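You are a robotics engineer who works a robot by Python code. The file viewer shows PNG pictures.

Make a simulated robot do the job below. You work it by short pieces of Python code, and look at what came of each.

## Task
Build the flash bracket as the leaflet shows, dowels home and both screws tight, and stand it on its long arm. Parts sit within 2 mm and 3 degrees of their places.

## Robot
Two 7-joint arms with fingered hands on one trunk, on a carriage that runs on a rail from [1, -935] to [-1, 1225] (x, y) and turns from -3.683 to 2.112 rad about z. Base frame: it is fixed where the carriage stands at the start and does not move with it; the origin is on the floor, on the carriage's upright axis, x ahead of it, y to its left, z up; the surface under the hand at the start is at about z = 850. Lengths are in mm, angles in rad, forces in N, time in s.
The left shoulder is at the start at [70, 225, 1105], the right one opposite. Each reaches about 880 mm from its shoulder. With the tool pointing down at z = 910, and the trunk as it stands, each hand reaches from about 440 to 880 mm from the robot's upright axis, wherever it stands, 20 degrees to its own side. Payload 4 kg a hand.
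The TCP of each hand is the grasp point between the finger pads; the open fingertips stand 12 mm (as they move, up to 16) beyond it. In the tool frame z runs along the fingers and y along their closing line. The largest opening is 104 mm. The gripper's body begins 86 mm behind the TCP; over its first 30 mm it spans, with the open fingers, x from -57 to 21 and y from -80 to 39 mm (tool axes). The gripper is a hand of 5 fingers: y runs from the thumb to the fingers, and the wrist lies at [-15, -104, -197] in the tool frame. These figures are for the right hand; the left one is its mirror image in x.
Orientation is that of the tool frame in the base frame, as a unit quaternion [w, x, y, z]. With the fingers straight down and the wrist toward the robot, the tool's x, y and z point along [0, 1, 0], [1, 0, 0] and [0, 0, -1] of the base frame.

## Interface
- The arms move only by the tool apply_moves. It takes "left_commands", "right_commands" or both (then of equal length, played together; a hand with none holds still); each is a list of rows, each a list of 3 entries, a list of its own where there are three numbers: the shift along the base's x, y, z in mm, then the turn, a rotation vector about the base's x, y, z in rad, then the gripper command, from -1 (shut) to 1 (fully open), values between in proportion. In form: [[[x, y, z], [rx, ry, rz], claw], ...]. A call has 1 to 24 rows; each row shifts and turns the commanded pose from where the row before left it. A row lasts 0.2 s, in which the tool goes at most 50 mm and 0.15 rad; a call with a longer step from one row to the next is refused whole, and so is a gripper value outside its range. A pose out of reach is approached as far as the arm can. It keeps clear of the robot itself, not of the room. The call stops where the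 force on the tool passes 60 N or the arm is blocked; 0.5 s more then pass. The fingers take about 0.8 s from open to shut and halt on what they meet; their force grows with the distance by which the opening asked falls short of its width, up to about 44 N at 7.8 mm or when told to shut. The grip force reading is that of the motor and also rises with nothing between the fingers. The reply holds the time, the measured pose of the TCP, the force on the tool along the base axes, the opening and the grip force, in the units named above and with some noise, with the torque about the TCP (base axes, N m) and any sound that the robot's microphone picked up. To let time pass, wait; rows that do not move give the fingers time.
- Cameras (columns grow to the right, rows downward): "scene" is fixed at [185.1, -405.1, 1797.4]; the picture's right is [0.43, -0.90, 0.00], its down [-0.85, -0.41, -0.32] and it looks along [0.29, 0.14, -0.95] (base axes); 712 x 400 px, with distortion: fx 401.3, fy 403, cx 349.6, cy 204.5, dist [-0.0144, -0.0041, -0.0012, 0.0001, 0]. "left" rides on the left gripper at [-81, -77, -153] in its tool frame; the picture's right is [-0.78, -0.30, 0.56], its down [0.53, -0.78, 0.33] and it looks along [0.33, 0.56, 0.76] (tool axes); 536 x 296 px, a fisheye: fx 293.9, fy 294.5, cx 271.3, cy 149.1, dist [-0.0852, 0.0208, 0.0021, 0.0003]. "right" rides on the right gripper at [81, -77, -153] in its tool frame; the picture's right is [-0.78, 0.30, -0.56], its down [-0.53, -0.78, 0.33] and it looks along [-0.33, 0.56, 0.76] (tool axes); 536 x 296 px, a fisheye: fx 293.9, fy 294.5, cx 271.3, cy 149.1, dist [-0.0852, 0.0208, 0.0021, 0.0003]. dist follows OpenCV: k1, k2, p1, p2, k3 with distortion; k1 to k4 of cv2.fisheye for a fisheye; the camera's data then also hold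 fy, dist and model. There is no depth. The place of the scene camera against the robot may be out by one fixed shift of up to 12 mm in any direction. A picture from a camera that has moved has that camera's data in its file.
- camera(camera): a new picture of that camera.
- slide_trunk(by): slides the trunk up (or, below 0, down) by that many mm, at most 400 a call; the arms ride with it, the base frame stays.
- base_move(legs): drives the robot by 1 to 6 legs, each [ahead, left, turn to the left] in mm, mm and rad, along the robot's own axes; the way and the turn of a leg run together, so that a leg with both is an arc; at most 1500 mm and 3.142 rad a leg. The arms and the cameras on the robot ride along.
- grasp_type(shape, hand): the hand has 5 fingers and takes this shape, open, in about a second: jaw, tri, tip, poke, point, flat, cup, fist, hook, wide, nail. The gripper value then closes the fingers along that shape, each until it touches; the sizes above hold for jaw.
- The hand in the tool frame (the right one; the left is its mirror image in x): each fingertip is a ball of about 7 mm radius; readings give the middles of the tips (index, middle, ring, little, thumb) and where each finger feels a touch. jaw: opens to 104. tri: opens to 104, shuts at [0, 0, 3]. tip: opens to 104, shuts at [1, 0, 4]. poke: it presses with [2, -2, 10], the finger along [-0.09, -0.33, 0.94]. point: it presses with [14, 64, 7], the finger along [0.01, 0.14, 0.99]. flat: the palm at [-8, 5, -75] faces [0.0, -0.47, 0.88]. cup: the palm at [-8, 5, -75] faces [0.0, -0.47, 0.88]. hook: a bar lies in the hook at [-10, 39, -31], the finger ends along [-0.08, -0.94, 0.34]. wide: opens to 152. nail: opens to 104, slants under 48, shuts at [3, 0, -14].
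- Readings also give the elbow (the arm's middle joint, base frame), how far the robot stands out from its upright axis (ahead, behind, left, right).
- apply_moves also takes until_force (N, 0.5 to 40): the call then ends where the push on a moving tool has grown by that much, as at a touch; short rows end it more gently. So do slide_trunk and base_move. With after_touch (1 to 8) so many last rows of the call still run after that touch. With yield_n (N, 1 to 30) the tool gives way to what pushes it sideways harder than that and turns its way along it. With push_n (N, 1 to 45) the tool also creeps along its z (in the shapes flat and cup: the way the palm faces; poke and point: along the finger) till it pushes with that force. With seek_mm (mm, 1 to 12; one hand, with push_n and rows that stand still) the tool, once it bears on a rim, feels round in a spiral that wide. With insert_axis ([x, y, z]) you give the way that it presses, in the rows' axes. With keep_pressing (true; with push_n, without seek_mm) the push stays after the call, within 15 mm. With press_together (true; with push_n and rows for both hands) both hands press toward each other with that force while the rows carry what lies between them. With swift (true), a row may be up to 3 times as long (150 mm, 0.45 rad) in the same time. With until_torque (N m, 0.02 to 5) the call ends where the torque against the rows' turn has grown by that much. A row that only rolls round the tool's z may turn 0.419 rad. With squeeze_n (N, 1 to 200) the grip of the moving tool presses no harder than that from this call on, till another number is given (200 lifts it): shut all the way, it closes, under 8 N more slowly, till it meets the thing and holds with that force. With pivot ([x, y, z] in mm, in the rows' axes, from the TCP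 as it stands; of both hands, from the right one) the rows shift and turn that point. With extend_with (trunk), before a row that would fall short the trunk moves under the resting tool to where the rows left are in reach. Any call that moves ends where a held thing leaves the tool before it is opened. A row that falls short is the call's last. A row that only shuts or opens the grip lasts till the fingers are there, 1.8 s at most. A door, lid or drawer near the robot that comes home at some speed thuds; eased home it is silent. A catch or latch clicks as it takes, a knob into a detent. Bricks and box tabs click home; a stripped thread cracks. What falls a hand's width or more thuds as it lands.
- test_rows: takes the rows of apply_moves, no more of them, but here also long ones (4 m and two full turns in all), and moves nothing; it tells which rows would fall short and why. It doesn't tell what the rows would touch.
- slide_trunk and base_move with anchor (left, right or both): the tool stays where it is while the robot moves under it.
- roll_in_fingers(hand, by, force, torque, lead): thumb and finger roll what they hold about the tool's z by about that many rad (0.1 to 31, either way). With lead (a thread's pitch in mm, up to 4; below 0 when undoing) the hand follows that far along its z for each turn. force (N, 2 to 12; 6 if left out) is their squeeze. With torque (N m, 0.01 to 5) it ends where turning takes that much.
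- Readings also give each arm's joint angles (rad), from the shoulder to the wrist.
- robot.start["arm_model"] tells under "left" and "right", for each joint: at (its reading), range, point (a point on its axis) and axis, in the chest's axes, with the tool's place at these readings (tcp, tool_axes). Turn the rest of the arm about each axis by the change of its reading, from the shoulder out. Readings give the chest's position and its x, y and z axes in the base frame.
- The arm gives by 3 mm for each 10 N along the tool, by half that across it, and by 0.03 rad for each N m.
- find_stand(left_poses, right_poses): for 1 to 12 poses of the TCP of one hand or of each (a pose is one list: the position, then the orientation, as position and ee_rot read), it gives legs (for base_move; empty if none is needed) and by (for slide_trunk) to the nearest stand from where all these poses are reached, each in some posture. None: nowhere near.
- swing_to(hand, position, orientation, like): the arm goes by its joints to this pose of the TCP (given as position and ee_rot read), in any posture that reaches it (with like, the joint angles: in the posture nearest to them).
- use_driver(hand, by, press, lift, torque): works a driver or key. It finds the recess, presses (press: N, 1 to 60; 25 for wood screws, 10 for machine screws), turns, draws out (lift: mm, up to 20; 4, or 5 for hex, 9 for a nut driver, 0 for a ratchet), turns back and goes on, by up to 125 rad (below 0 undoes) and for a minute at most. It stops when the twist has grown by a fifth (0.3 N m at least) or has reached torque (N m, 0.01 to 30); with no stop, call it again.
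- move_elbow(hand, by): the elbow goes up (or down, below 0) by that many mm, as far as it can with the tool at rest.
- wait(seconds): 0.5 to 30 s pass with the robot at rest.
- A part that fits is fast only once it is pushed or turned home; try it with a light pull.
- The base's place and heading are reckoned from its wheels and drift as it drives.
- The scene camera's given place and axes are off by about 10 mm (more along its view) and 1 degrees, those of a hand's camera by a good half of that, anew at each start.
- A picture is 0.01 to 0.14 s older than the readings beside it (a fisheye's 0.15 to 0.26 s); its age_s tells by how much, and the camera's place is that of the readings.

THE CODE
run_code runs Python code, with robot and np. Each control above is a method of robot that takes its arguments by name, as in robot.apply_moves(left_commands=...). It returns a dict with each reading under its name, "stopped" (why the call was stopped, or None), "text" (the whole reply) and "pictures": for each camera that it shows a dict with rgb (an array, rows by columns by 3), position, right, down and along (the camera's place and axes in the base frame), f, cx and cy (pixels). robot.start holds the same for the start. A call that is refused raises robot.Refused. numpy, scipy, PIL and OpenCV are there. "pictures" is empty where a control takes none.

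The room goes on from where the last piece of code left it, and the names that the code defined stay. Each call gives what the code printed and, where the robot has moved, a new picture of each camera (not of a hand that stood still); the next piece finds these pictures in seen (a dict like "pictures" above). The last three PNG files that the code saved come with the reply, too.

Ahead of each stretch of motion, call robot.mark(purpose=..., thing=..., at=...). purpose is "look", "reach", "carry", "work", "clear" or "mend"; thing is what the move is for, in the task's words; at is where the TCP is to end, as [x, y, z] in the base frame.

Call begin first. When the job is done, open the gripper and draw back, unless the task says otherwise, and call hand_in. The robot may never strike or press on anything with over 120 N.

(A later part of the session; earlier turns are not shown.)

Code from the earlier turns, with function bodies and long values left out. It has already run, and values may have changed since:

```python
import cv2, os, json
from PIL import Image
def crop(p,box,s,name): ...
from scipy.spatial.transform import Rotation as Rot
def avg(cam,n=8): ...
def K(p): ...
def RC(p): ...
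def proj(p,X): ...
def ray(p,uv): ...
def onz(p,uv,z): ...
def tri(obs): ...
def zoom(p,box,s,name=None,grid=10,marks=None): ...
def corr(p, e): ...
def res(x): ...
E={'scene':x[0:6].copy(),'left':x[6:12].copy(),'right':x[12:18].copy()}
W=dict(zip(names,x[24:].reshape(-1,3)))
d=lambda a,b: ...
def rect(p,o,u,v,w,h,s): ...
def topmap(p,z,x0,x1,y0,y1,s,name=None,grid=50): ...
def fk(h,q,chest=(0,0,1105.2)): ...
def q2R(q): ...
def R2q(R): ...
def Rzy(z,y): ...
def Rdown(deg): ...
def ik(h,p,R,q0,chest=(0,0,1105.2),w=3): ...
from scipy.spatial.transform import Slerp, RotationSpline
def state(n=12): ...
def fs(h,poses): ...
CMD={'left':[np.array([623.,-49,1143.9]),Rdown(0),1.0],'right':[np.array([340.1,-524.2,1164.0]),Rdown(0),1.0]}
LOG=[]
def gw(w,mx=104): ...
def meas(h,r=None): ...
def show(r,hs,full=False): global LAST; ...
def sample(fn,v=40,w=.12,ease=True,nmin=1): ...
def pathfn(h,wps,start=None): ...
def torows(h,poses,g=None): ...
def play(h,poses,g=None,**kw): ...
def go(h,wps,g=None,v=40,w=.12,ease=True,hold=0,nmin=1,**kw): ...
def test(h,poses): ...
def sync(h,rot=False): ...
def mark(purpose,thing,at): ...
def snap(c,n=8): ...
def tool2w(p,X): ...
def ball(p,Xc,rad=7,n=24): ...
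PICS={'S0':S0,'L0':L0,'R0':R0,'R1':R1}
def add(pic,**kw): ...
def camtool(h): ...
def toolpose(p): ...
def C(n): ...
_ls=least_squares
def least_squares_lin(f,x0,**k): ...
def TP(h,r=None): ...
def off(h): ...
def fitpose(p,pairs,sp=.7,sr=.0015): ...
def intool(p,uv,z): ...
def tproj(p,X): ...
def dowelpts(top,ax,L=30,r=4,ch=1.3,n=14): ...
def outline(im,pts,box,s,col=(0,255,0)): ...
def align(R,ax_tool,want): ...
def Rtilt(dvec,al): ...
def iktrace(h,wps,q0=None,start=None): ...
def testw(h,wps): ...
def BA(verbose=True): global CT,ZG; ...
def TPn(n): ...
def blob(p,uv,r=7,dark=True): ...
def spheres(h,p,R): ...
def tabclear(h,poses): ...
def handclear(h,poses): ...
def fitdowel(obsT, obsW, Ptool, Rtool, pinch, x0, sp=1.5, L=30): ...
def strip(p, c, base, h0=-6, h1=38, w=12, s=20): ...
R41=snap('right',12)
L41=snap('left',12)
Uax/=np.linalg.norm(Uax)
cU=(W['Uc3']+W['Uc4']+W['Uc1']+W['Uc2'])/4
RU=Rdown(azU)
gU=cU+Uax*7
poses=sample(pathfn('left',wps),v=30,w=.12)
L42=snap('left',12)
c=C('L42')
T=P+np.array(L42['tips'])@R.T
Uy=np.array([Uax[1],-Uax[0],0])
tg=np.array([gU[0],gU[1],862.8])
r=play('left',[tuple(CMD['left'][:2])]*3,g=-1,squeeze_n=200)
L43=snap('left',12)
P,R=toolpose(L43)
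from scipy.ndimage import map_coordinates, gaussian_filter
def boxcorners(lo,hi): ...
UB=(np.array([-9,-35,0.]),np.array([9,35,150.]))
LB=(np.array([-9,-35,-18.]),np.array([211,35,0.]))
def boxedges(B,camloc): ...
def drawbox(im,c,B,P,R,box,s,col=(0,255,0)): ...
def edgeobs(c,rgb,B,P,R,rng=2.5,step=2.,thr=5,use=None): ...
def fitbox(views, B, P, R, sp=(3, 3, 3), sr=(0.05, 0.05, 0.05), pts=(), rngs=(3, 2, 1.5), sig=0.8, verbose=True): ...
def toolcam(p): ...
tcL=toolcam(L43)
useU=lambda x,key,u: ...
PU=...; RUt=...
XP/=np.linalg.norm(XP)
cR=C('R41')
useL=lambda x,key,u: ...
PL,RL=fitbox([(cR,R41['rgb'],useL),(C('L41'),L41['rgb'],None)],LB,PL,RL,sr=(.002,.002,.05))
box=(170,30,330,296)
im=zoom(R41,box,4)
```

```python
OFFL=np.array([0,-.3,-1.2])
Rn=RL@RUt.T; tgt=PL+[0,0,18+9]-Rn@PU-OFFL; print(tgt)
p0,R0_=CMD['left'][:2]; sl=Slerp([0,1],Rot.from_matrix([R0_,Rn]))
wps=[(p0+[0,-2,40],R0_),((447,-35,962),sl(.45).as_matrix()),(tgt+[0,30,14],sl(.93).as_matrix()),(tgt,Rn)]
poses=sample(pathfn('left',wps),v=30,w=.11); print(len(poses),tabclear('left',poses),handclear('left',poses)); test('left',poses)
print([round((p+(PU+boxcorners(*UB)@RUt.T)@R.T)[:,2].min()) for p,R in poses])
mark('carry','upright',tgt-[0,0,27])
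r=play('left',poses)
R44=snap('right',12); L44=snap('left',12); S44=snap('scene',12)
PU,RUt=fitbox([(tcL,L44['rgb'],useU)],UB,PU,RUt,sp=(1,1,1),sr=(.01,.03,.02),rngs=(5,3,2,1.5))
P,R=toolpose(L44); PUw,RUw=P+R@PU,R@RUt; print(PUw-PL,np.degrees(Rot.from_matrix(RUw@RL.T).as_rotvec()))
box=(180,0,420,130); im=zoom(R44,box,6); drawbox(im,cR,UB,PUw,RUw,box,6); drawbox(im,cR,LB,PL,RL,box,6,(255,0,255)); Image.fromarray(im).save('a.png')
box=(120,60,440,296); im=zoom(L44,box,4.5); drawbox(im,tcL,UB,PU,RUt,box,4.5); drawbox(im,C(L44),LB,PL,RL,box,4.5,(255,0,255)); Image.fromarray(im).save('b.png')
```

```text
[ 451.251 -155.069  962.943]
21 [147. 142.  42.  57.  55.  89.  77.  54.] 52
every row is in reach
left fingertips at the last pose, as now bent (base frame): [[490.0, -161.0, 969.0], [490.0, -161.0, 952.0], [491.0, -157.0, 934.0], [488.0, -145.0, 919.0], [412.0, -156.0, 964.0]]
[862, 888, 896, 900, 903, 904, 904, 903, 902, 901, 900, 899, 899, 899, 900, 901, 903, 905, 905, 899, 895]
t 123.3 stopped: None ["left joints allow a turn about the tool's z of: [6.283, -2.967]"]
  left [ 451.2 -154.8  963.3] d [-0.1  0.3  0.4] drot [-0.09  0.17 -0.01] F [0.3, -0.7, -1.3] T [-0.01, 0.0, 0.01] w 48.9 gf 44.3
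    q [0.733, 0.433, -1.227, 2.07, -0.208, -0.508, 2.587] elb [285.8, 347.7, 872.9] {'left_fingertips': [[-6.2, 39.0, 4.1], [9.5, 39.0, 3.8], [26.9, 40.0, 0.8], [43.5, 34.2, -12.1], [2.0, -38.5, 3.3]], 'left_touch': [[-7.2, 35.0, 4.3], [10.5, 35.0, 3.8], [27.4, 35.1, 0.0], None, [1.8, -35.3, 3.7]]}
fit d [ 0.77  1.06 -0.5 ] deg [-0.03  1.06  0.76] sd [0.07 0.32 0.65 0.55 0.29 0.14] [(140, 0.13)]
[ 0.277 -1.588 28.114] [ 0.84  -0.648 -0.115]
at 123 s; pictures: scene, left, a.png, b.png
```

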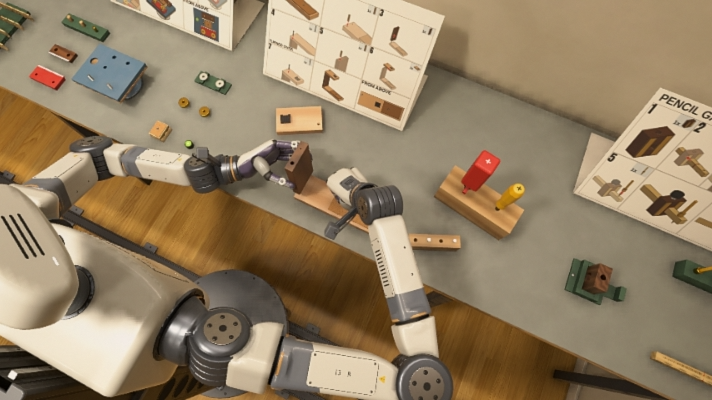

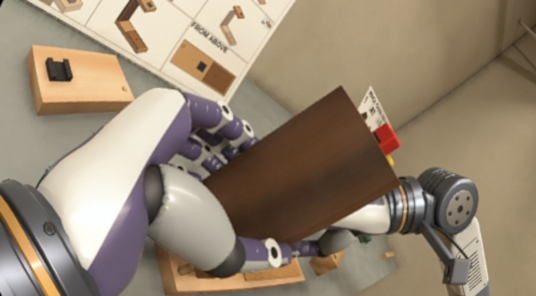

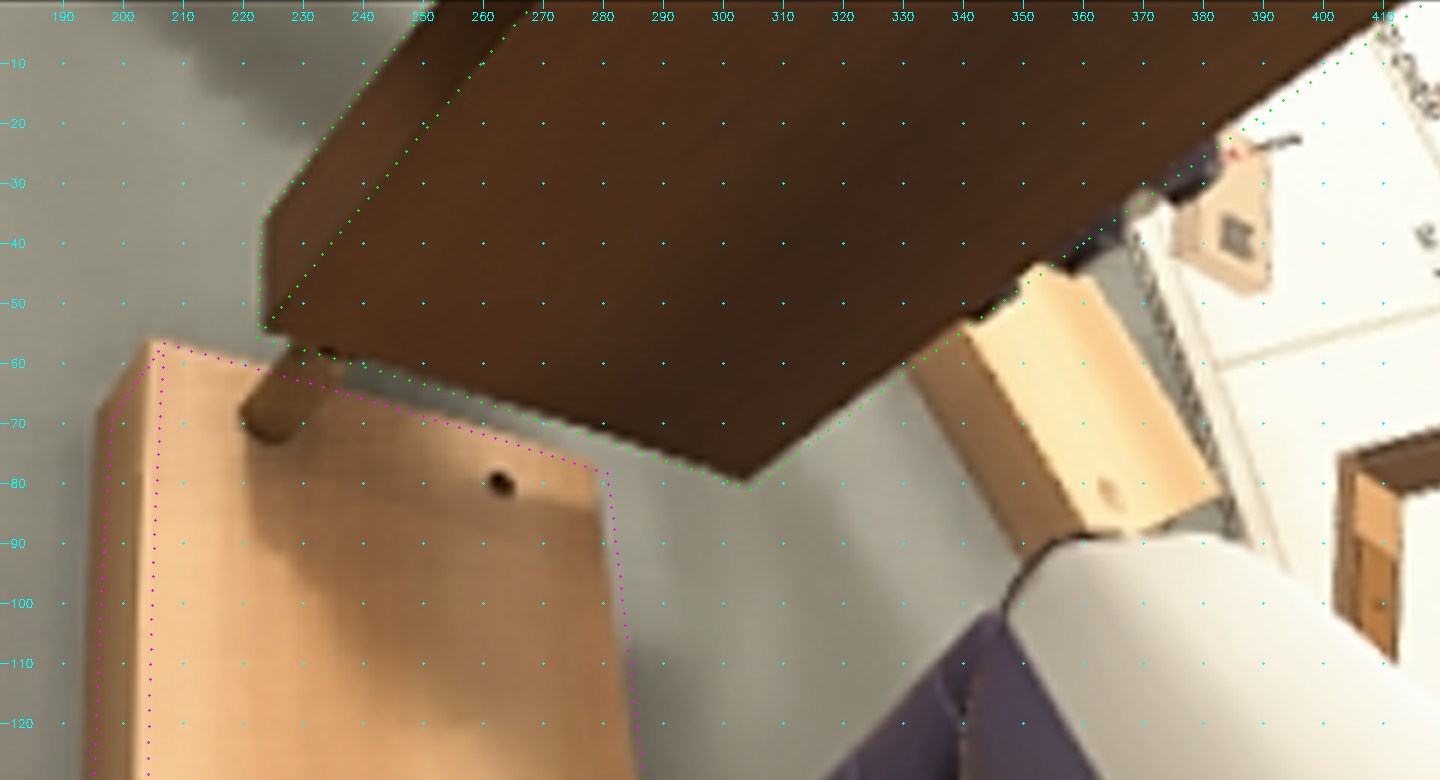

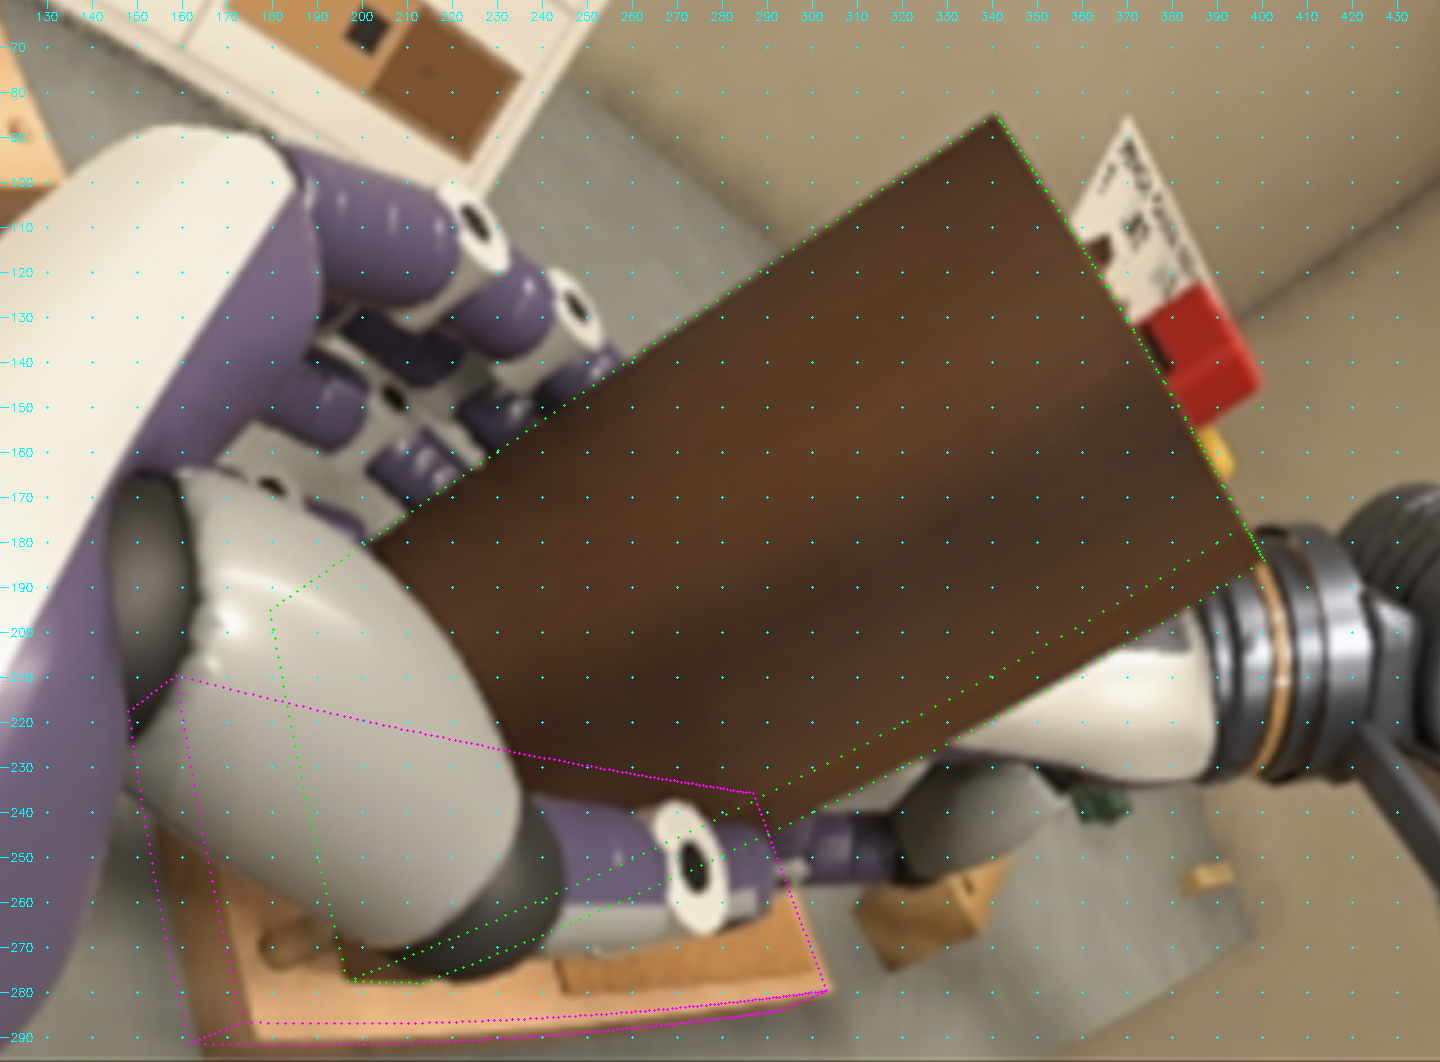

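```python
def camfit(p,B,P,R,use,pts=(),sp=1.5,sr=.003,rngs=(5,3,2,1.5),c=None):
    c=c or C(p); P2,R2=fitbox([(c,p['rgb'],use)],B,P,R,sp=(sp,)*3,sr=(sr,)*3,rngs=rngs,pts=[(c,)+tuple(q) for q in pts])
    Q=R@R2.T; q=dict(c); q['position']=P+Q@(c['position']-P2)
    for k in('right','down','along'): q[k]=Q@c[k]
    q['rgb']=p['rgb']; return q
useLR=lambda x,key,u:(x[0]<60 or x[1]<0) and not(key[0]==1 and x[0]<0 and x[1]>-26)
cr=camfit(R44,LB,PL,RL,useLR,pts=[((0,18,0),blob(R44,(263,80),5),.3)])
useLL=lambda x,key,u:(u[1]>278 or (u[0]<180 and u[1]>262) or (u[0]>294 and u[1]>262))
cl=camfit(L44,LB,PL,RL,useLL,rngs=(6,3,2,1.5))
useLS=lambda x,key,u:(x[1]<0 and 0<x[0]<100) or x[0]>190
cs=camfit(S44,LB,PL,RL,useLS,sp=1.0,sr=.0005,rngs=(2,1.5))
useUR=lambda x,key,u:(x[2]<45 or x[2]>85) and not(key[0]==1 and -30<x[1]<-5) and not(key==(2,1,0))
useUL=lambda x,key,u:(u[0]>262 and not(u[1]>222 and u[0]<335)) and not key==(2,0,0)
useUS=lambda x,key,u:x[2]>149
PUw,RUw=fitbox([(cr,R44['rgb'],useUR),(cl,L44['rgb'],useUL),(cs,S44['rgb'],useUS)],UB,PUw,RUw,rngs=(4,3,2,1.5))
def rel(PA,RA,PB,RB,pt=(0,-18,0)):
    pt=np.array(pt,float); print('dowel-point offset (part axes)',((PA+RA@pt-PB-RB@pt)@RB).round(2),'rot deg (part axes)',np.degrees(Rot.from_matrix(RB.T@RA).as_rotvec()).round(2))
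rel(PUw,RUw,PL,RL)
box=(180,0,420,130); im=zoom(R44,box,6); drawbox(im,cr,UB,PUw,RUw,box,6); drawbox(im,cr,LB,PL,RL,box,6,(255,0,255)); Image.fromarray(im).save('a.png')
box=(270,130,400,240); im=zoom(S44,box,10); drawbox(im,cs,UB,PUw,RUw,box,10); drawbox(im,cs,LB,PL,RL,box,10,(255,0,255)); Image.fromarray(im).save('b.png')
box=(120,60,440,296); im=zoom(L44,box,4.5); drawbox(im,cl,UB,PUw,RUw,box,4.5); drawbox(im,cl,LB,PL,RL,box,4.5,(255,0,255)); Image.fromarray(im).save('c.png')
```

```text
fit d [-2.71  0.09  0.29] deg [-0.32  0.14  0.74] sd [0.22 0.39 0.4  0.16 0.14 0.08] [(207, 0.18)]
fit d [-3.31 -1.18  0.89] deg [-0.16  0.    0.52] sd [0.22 0.66 0.79 0.13 0.17 0.09] [(151, 0.12)]
fit d [0.69 0.29 0.17] deg [-0. -0.  0.] sd [0.37 0.62 0.97 0.03 0.03 0.03] [(74, 0.16)]
fit d [ 2.78  1.   -0.89] deg [-0.1   0.04  0.15] sd [0.16 0.21 0.07 0.11 0.09 0.34] [(73, 0.15), (129, 0.21), (57, 0.07)]
dowel-point offset (part axes) [ 0.52  3.05 27.04] rot deg (part axes) [0.59 0.75 0.03]
at 123 s; pictures: a.png, b.png, c.png
```

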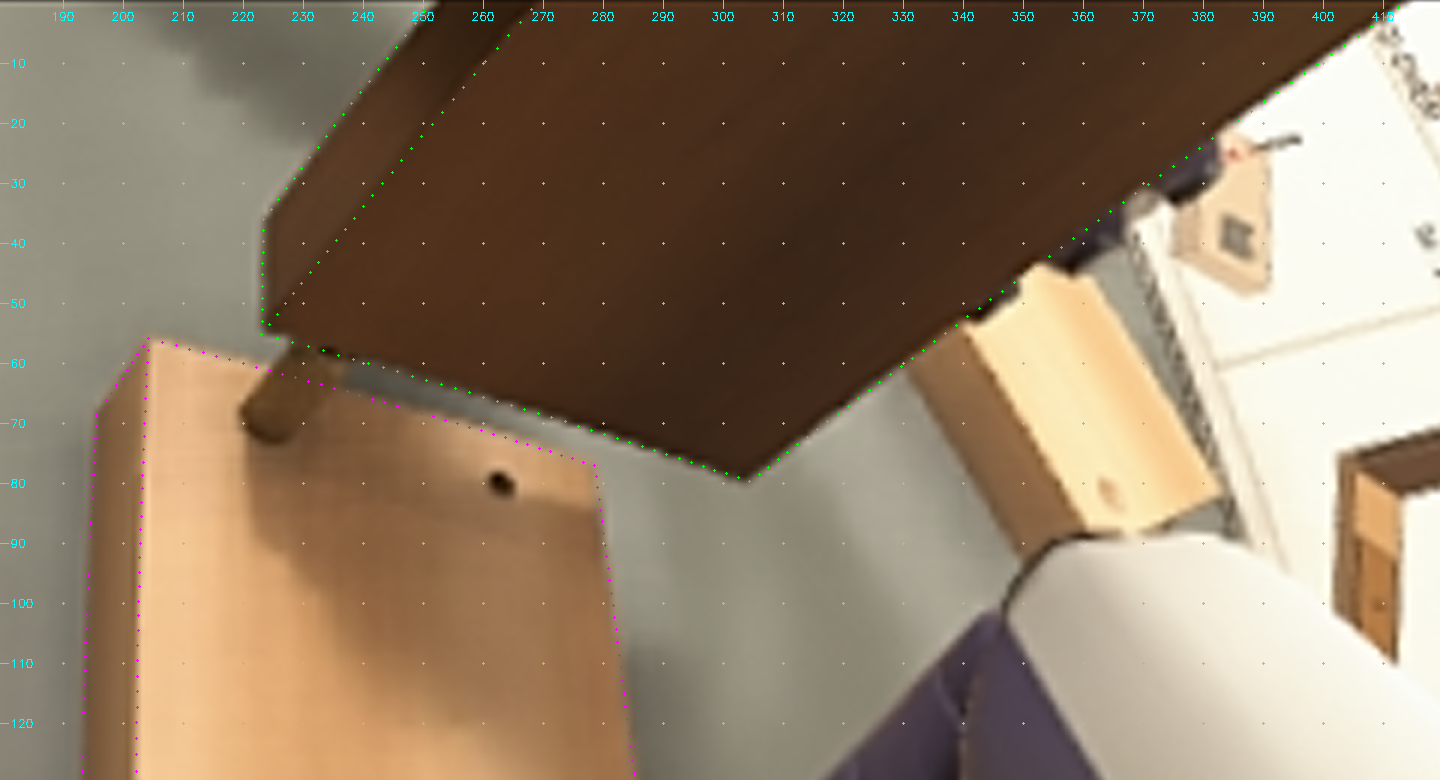

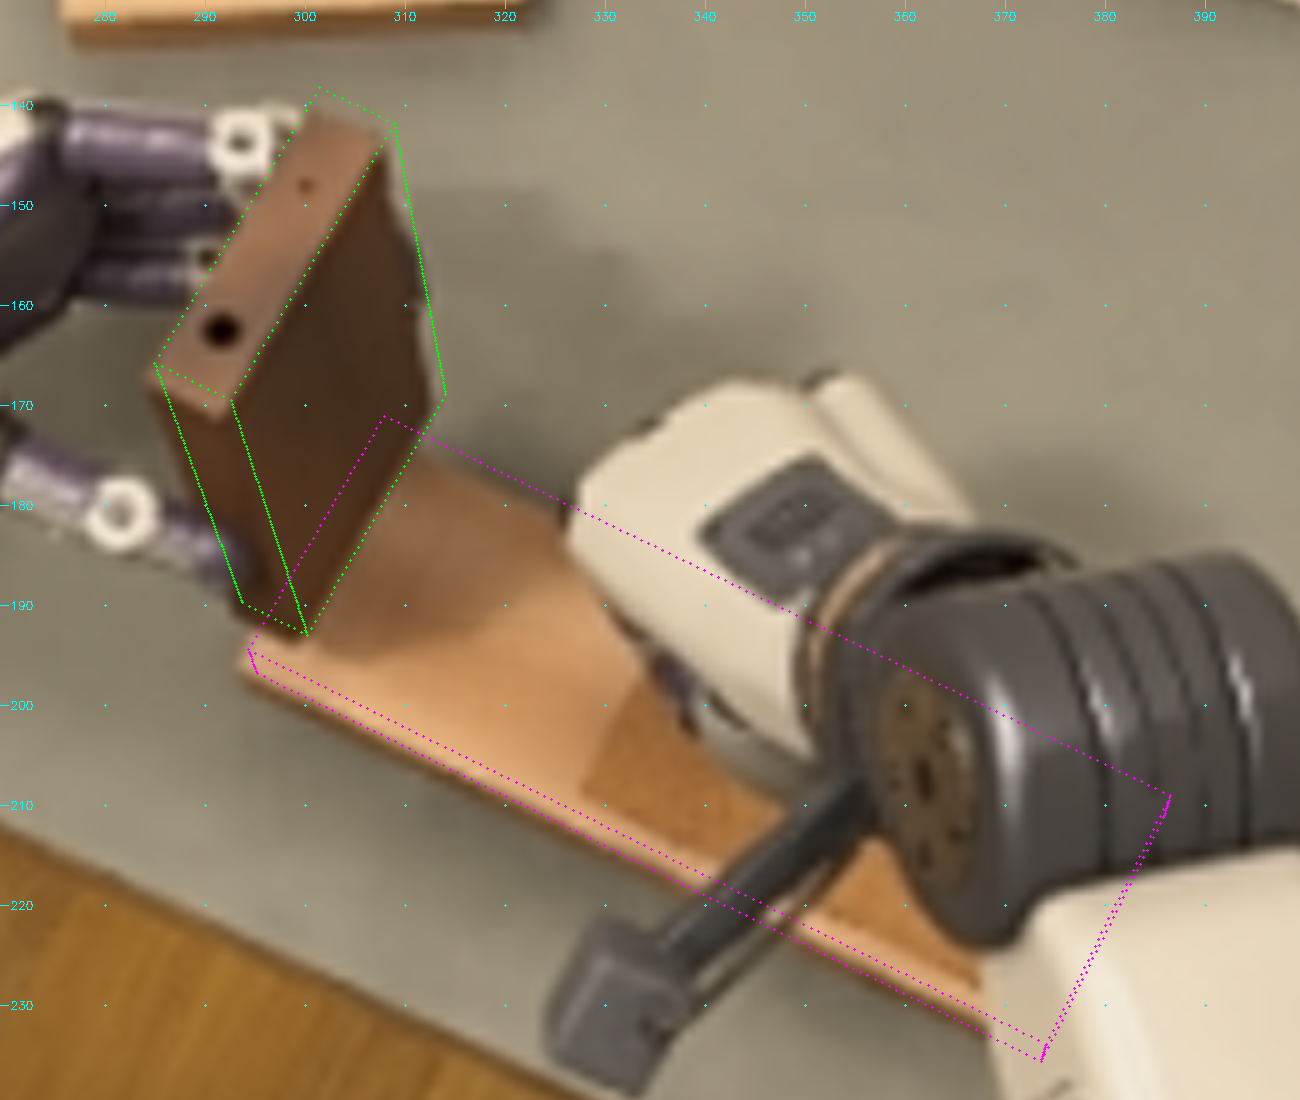

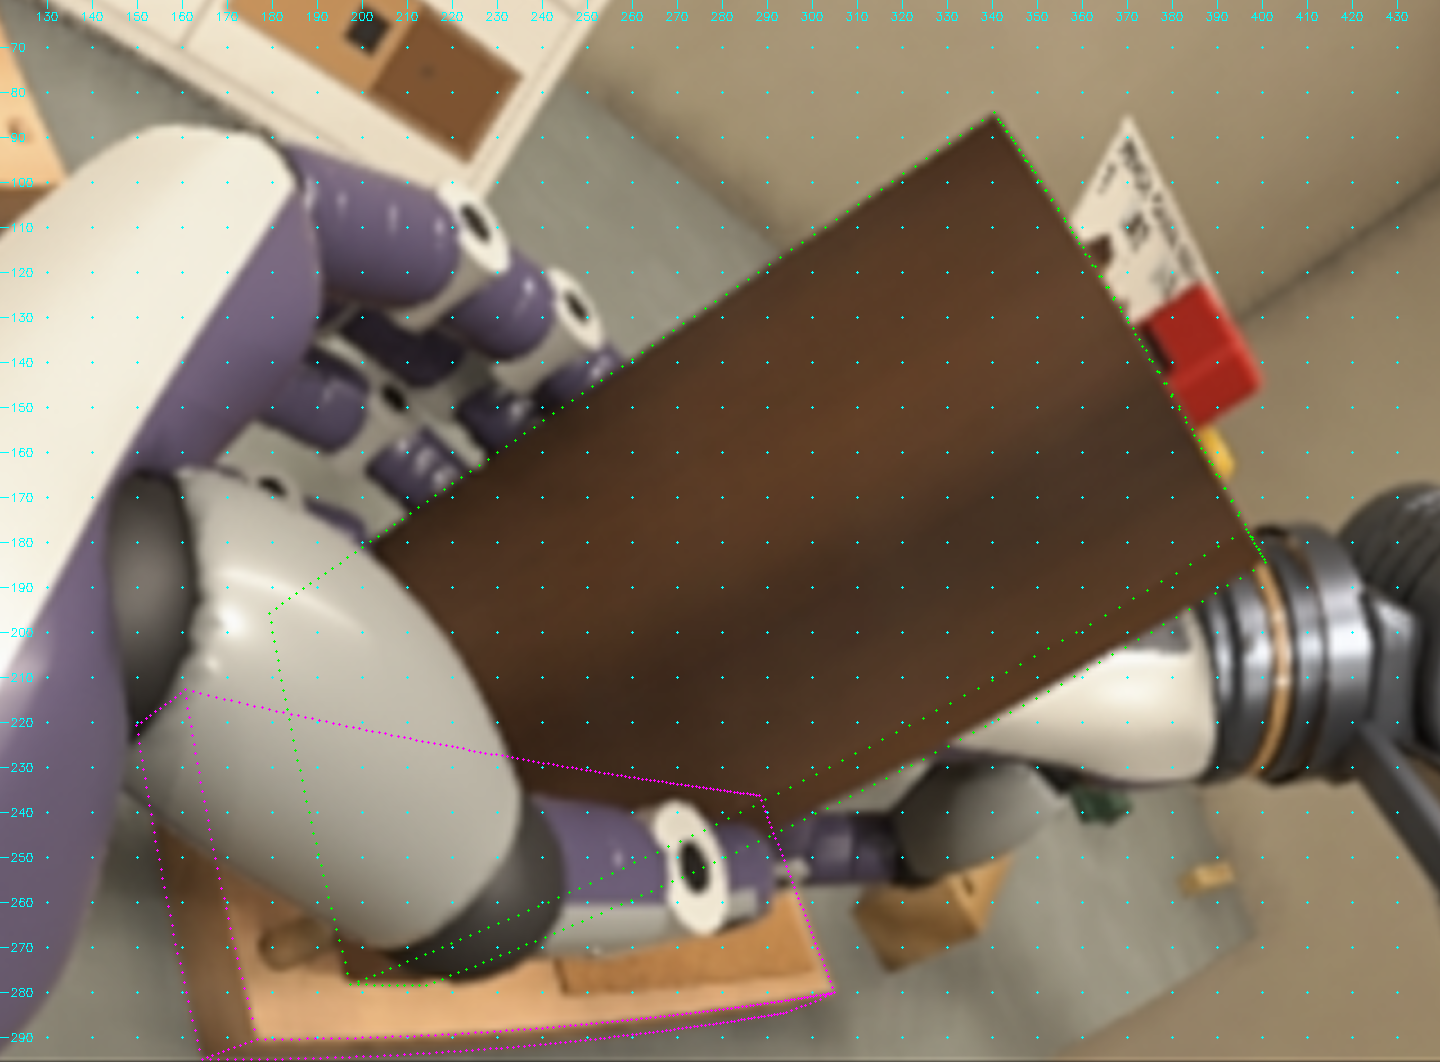

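```python
dLw=np.array([-3.3,0,0]); Qz=Rot.from_euler('z',.5,degrees=True).as_matrix()
PUw=PL+dLw+Qz@(PUw-PL); RUw=Qz@RUw; PL=PL+dLw; RL=Qz@RL
def fitjoint(Rp,Lp,Sp,PUw,RUw,zmax=45,names=('a.png','b.png')):
    cr=camfit(Rp,LB,PL,RL,useLR,rngs=(4,2,1.5))
    cl=camfit(Lp,LB,PL,RL,useLL,rngs=(4,2,1.5))
    cs=camfit(Sp,LB,PL,RL,useLS,sp=1.0,sr=.0005,rngs=(1.5,1.2))
    PUw,RUw=fitbox([(cr,Rp['rgb'],useUR),(cl,Lp['rgb'],useUL),(cs,Sp['rgb'],useUS)],UB,PUw,RUw,rngs=(4,3,2,1.5))
    rel(PUw,RUw,PL,RL)
    box=(180,0,400,130); im=zoom(Rp,box,6); drawbox(im,cr,UB,PUw,RUw,box,6); drawbox(im,cr,LB,PL,RL,box,6,(255,0,255)); Image.fromarray(im).save(names[0])
    box=(270,130,400,240); im=zoom(Sp,box,9,marks=proj(cs,PUw+np.array([[0,-18,150],[0,18,150]])@RUw.T)); drawbox(im,cs,UB,PUw,RUw,box,9); drawbox(im,cs,LB,PL,RL,box,9,(255,0,255)); Image.fromarray(im).save(names[1])
    return PUw,RUw,cr,cl,cs
PUw,RUw,cr,cl,cs=fitjoint(R44,L44,S44,PUw,RUw)
def moveheld(h,Pcur,Rcur,Pnew,Rnew):
    Q=Rnew@Rcur.T; p,R=CMD[h][:2]; return Pnew+Q@(p-Pcur),Q@R
PUn=PL+[0,0,20.5]; p,R=moveheld('left',PUw,RUw,PUn,RL)
r=go('left',[(p,R)],v=4)
R45=snap('right',12); L45=snap('left',12); S45=snap('scene',12)
PUw,RUw,cr,cl,cs=fitjoint(R45,L45,S45,PUn,RL.copy())
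```

```text
fit d [ 0.32 -0.01  0.73] deg [-0.16  0.14  0.38] sd [0.21 0.5  0.4  0.16 0.14 0.08] [(208, 0.12)]
fit d [-0.3  -0.82  1.29] deg [-0.09  0.    0.16] sd [0.21 0.65 0.79 0.13 0.17 0.08] [(151, 0.07)]
fit d [-0.64  0.29 -0.14] deg [-0. -0.  0.] sd [0.35 0.58 0.97 0.03 0.03 0.03] [(71, 0.07)]
fit d [ 0.19  0.13 -0.39] deg [-0.06 -0.06 -0.28] sd [0.16 0.22 0.07 0.11 0.09 0.35] [(72, 0.2), (129, 0.25), (73, 0.1)]
dowel-point offset (part axes) [ 0.3   3.24 26.63] rot deg (part axes) [ 0.66  0.69 -0.25]
t 124.3 stopped: None ["left joints allow a turn about the tool's z of: [6.283, -2.967]"]
  left [ 449.2 -154.   955.6] d [ 0.4 -0.2 -0.9] drot [ 0.09  0.48 -0.32] F [0.6, -0.4, -2.3] T [-0.01, -0.02, 0.0] w 48.9 gf 44.0
    q [0.707, 0.435, -1.22, 2.07, -0.215, -0.497, 2.592] elb [281.8, 350.5, 868.3] {'left_fingertips': [[-6.2, 39.0, 4.1], [10.8, 39.3, 3.9], [27.9, 40.4, -0.1], [43.5, 34.2, -12.1], [0.3, -39.4, 2.5]], 'left_touch': [[-5.0, 34.6, 3.6], [10.5, 33.8, 3.6], [28.3, 35.5, 0.8], None, [0.9, -34.6, 2.1]]}
fit d [ 0.41 -0.31  0.91] deg [-0.18  0.17  0.39] sd [0.21 0.51 0.4  0.16 0.14 0.08] [(208, 0.16)]
fit d [-2.7  -0.6   1.55] deg [-0.15  0.03  0.08] sd [0.2  0.7  0.8  0.13 0.16 0.07] [(177, 0.09)]
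fit d [-0.65  0.18 -0.14] deg [-0. -0.  0.] sd [0.35 0.58 0.97 0.03 0.03 0.03] [(70, 0.07)]
fit d [0.26 0.92 0.3 ] deg [0.05 0.83 0.15] sd [0.16 0.23 0.07 0.11 0.09 0.35] [(77, 0.1), (109, 0.26), (73, 0.08)]
dowel-point offset (part axes) [-0.87  0.22 21.07] rot deg (part axes) [-0.83  0.04  0.15]
at 124 s; pictures: scene, left, a.png, b.png
```

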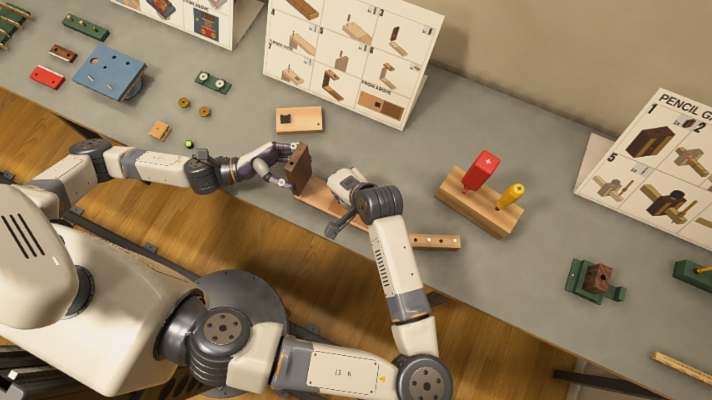

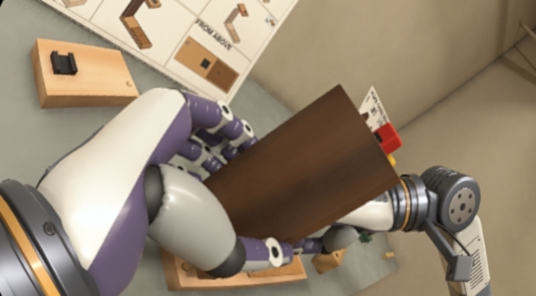

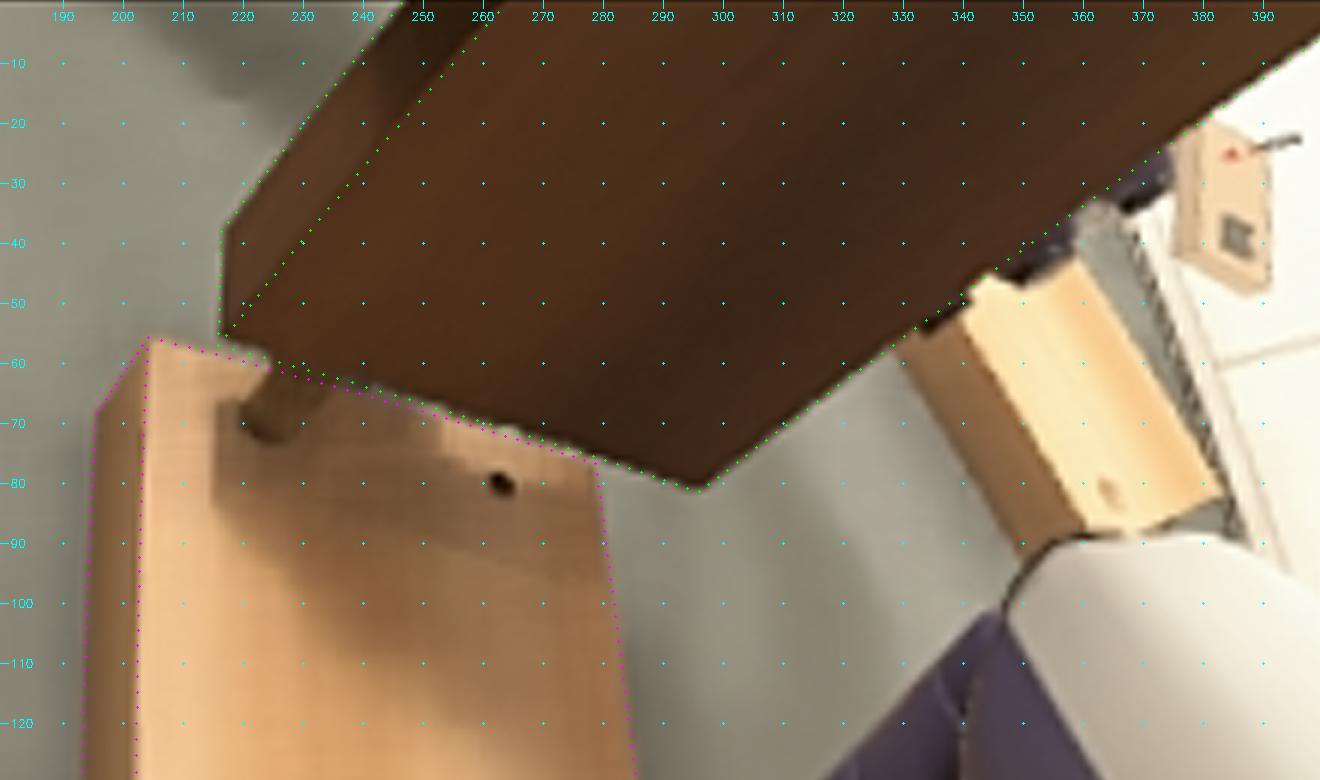

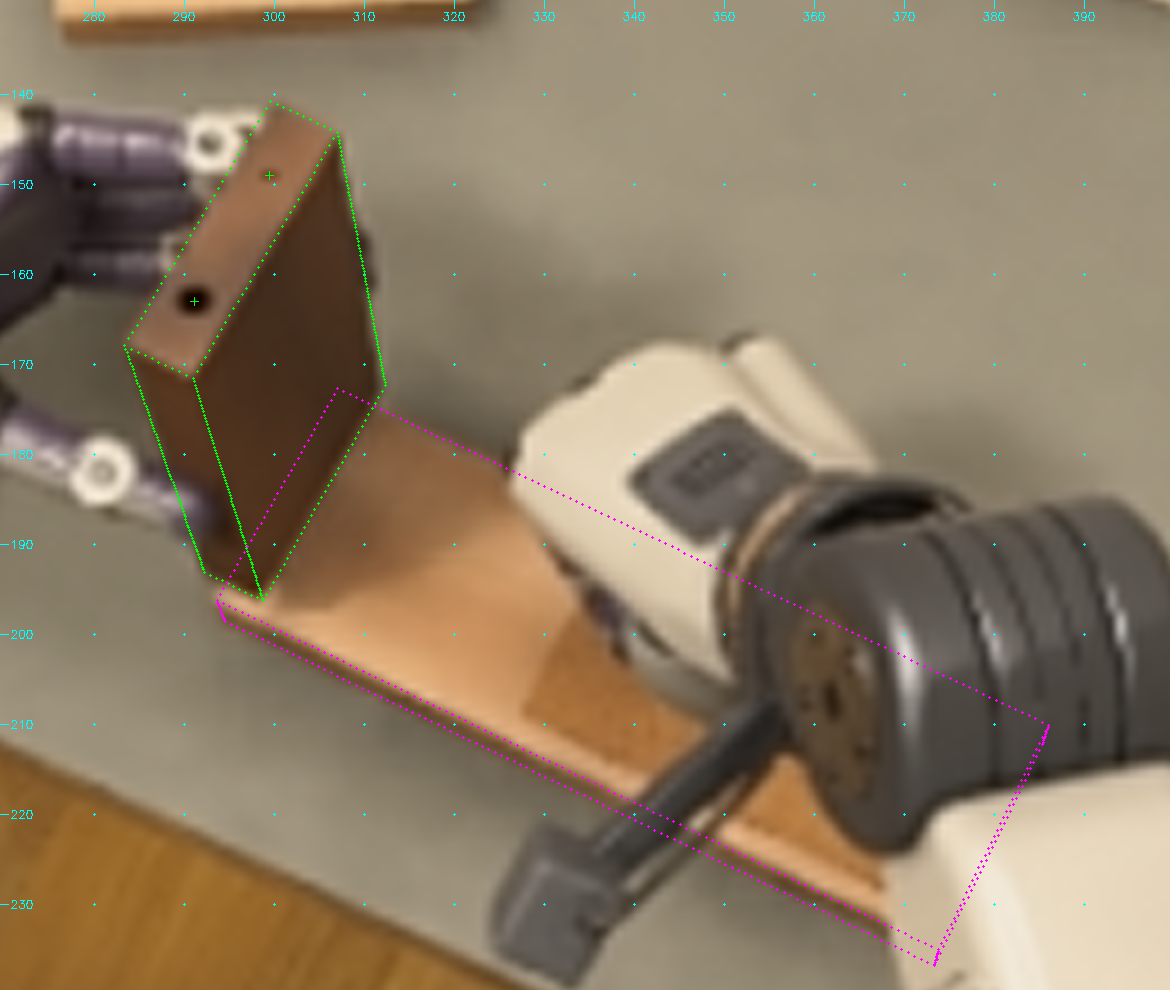

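```python
Rp=snap('right',6); Lp=snap('left',6); Sp=snap('scene',6)
PUw,RUw,cr,cl,cs=fitjoint(Rp,Lp,Sp,PUw,RUw)
Image.fromarray(np.vstack([np.hstack([Rp['rgb'],Lp['rgb']])])).resize((1608,444)).save('c.png')
print(PUw,RUw,PL,RL)
```

```text
fit d [ 0.41 -0.29  0.88] deg [-0.18  0.17  0.39] sd [0.21 0.51 0.4  0.16 0.14 0.08] [(208, 0.15)]
fit d [-2.71 -0.61  1.55] deg [-0.15  0.04  0.08] sd [0.2  0.7  0.81 0.13 0.17 0.07] [(175, 0.09)]
fit d [-0.64  0.32 -0.14] deg [-0. -0.  0.] sd [0.36 0.57 0.97 0.03 0.03 0.03] [(71, 0.07)]
fit d [ 0.    0.   -0.02] deg [0.03 0.01 0.06] sd [0.16 0.23 0.07 0.11 0.09 0.35] [(77, 0.11), (107, 0.24), (74, 0.08)]
dowel-point offset (part axes) [-0.85  0.23 21.05] rot deg (part axes) [-0.85  0.07  0.21]
[ 448.432 -158.99   887.624] [[-0.015  1.     0.016]
 [-1.    -0.015 -0.001]
 [-0.001 -0.016  1.   ]] [ 448.172 -159.912  866.84 ] [[-0.019  1.     0.001]
 [-1.    -0.019  0.   ]
 [ 0.    -0.001  1.   ]]
at 124 s; pictures: a.png, b.png, c.png
```

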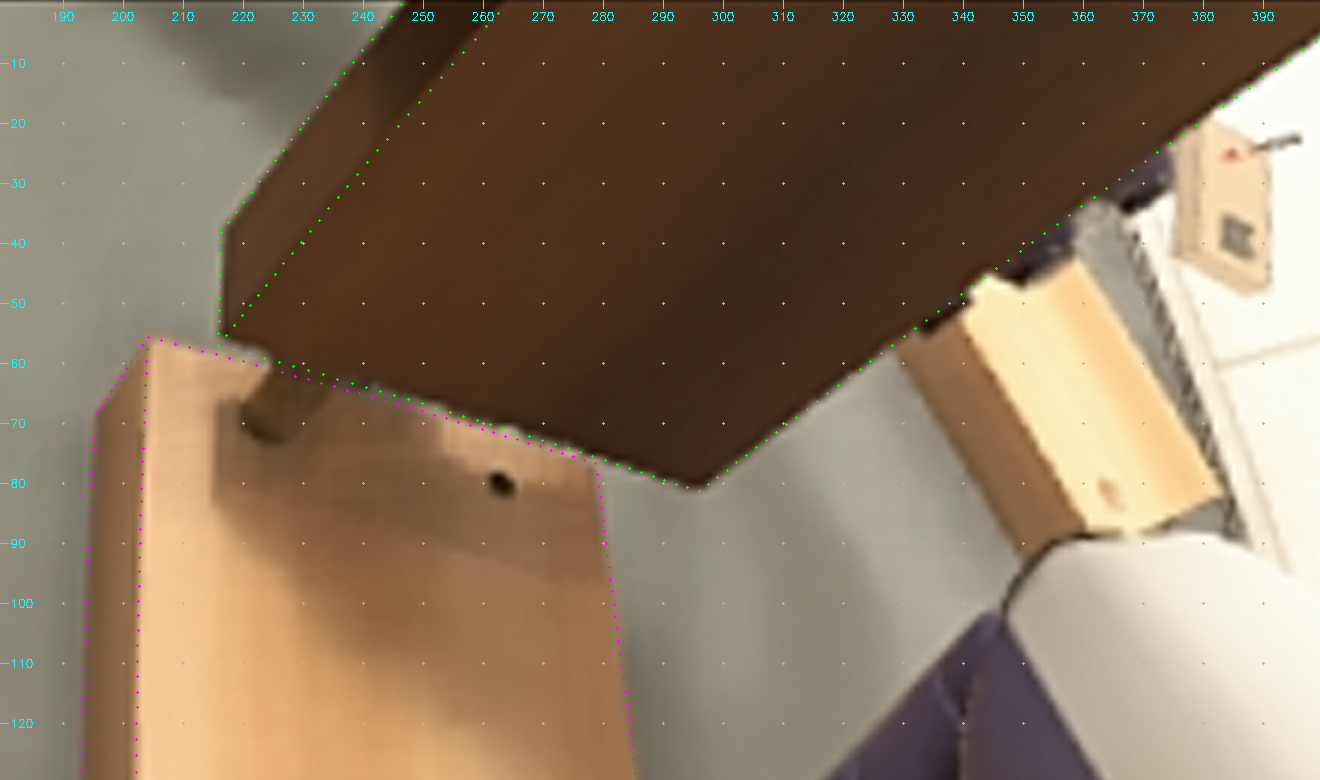

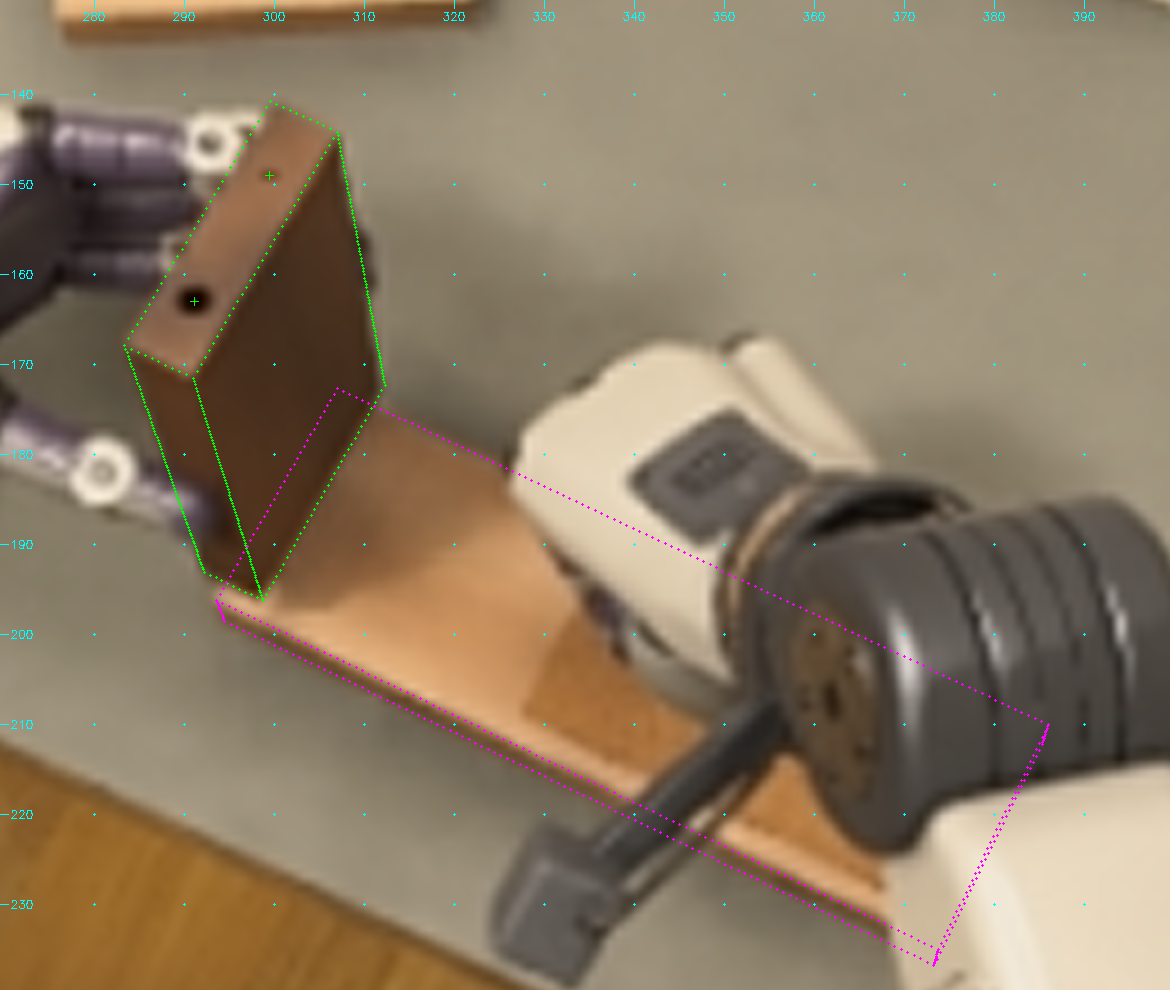

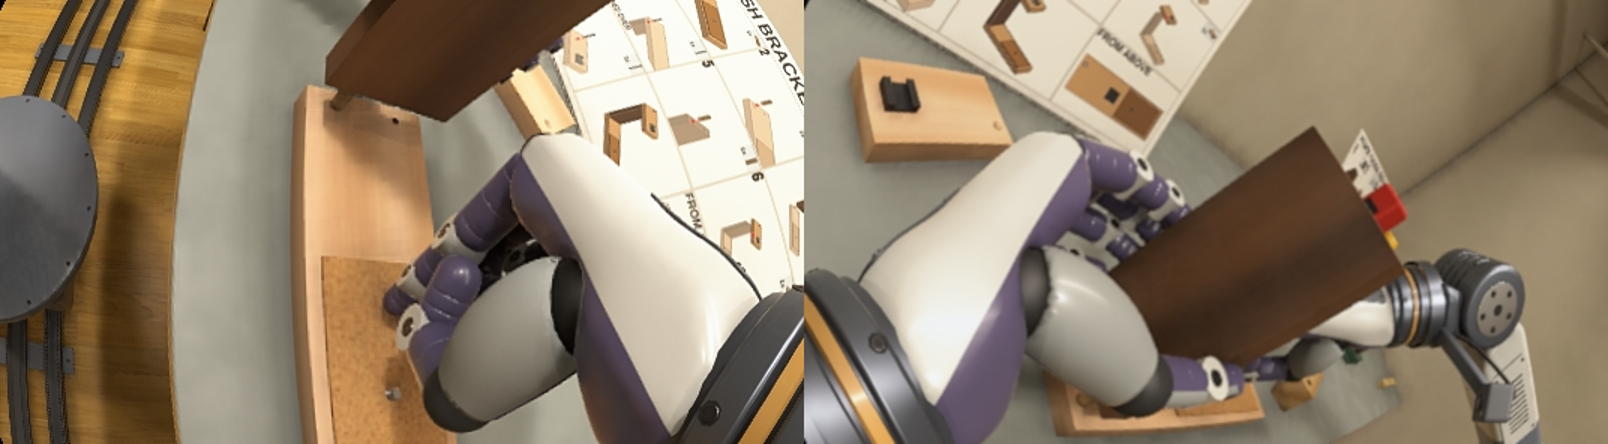

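```python
h='left'
Z=RL[:,2]
p1,R1=moveheld(h,PUw,RUw,PL+Z*19.3,RL)
print(CMD[h][0],p1)
mark('carry','upright onto the dowel',p1-Z*19.3)
r=play(h,[(p1,R1),(p1,R1),(p1,R1)]+[(p1-Z*k*1.0,R1) for k in range(1,9)],until_force=5)
print(r['text'])
```

```text
[ 448.778 -153.815  956.544] [ 447.539 -154.624  955.049]
t 127.0 stopped: None ["left joints allow a turn about the tool's z of: [6.283, -2.967]"]
  left [ 447.4 -153.9  949.1] d [-0.1  0.7  2.1] drot [-0.24  0.01 -0.16] F [1.6, 0.1, 2.9] T [-0.02, -0.13, 0.03] w 49.1 gf 44.1
    q [0.663, 0.426, -1.203, 2.051, -0.264, -0.457, 2.583] elb [271.3, 347.0, 857.4] {'left_fingertips': [[-6.2, 39.0, 4.1], [9.8, 38.7, 4.2], [28.0, 39.2, -0.1], [43.5, 34.2, -12.1], [-0.7, -38.9, 3.8]], 'left_touch': [[-5.7, 36.0, 4.1], [9.4, 34.6, 3.5], [27.1, 35.1, 0.4], None, [-1.5, -34.6, 2.6]]}
t: 127.0
left_position: [447.4, -153.9, 949.1]
left_ee_rot: [-0.498, -0.505, -0.483, 0.513]
left_force: [1.6, 0.1, 2.9]
left_ft_torque: [-0.02, -0.13, 0.03]
left_width: 49.1
left_gripper_force: 44.1
left_shape: jaw
left_fingertips: [[-6.2, 39.0, 4.1], [9.8, 38.7, 4.2], [28.0, 39.2, -0.1], [43.5, 34.2, -12.1], [-0.7, -38.9, 3.8]]
left_touch: [[-5.7, 36.0, 4.1], [9.4, 34.6, 3.5], [27.1, 35.1, 0.4], -, [-1.5, -34.6, 2.6]]
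left_joint angles: [0.663, 0.426, -1.203, 2.051, -0.264, -0.457, 2.583]
left_elbow: [271.3, 347.0, 857.4]
right_position: [450.5, -262.1, 883.0]
right_ee_rot: [-0.001, 0.245, 0.97, 0.003]
right_force: [1.1, 0.4, -0.3]
right_ft_torque: [-0.01, -0.01, 0.05]
right_width: 0.2
right_gripper_force: 0.1
right_shape: poke
right_fingertips: [[2.2, -0.1, 3.4], [-8.7, -3.6, -47.0], [-25.0, -7.7, -55.1], [-36.5, -8.5, -61.1], [5.5, -3.4, -41.0]]
right_joint angles: [0.958, 1.326, -0.962, 2.07, 1.721, -1.047, -0.442]
right_elbow: [156.2, -552.6, 1055.8]
left joints allow a turn about the tool's z of: [6.283, -2.967]
trunk travel left (down, up): [-599.0, 341.0]
robot x, y, heading: [-1.1, 0.9, 0.001]
stands out: [518.0, 228.0, 1445.0, 1155.0]
chest position: [0.5, 0.5, 1103.7]
chest axes: [[1.0, 0.0, 0.0001], [0.0, 1.0, 0.0], [-0.0001, 0.0, 1.0]]
at 127 s; pictures: scene, left
```

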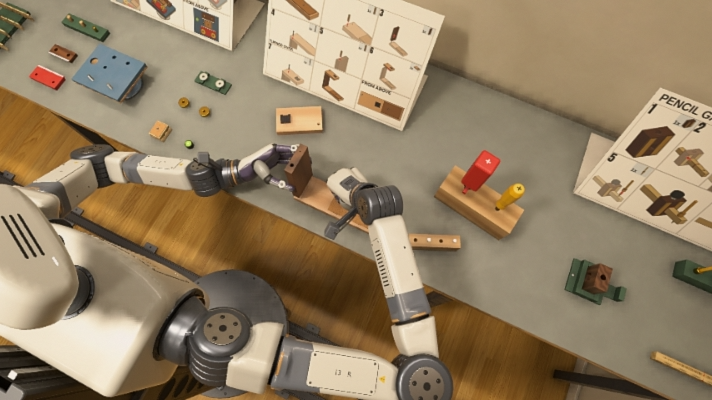

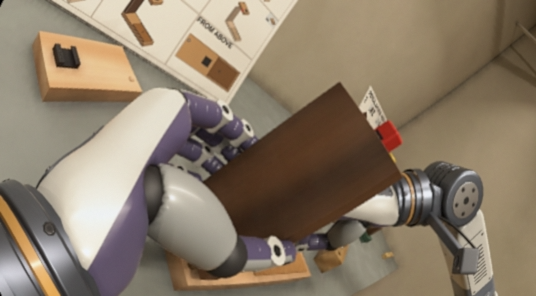

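```python
Rp=snap('right',6); Lp=snap('left',6); Sp=snap('scene',6)
Pg=PL+Z*13.5
PUw,RUw,cr,cl,cs=fitjoint(Rp,Lp,Sp,Pg,RL)
print([ (l['t'],l['left_force']) for l in LOG[-6:]])
```

```text
fit d [-0.88  0.42  0.39] deg [-0.29  0.05  0.73] sd [0.21 0.55 0.41 0.16 0.15 0.08] [(203, 0.2)]
fit d [-2.2  -1.38  0.67] deg [-0.05  0.05  0.3 ] sd [0.21 0.72 0.8  0.13 0.16 0.07] [(204, 0.09)]
fit d [-1.61  0.34 -0.38] deg [-0. -0.  0.] sd [0.38 0.61 0.97 0.03 0.03 0.03] [(67, 0.21)]
fit d [-0.09 -0.86  1.16] deg [-0.33  1.01 -0.59] sd [0.16 0.22 0.09 0.11 0.1  0.32] [(82, 0.18), (87, 0.14), (76, 0.14)]
dowel-point offset (part axes) [ 0.67 -0.07 14.97] rot deg (part axes) [-1.   -0.35 -0.59]
[(115.5, [0.5, 1.3, -0.1]), (116.4, [-0.2, -0.3, 0.2]), (118.6, [0.3, -0.7, 0.5]), (123.3, [0.3, -0.7, -1.3]), (124.3, [0.6, -0.4, -2.3]), (127.0, [1.6, 0.1, 2.9])]
at 127 s; pictures: a.png, b.png
```

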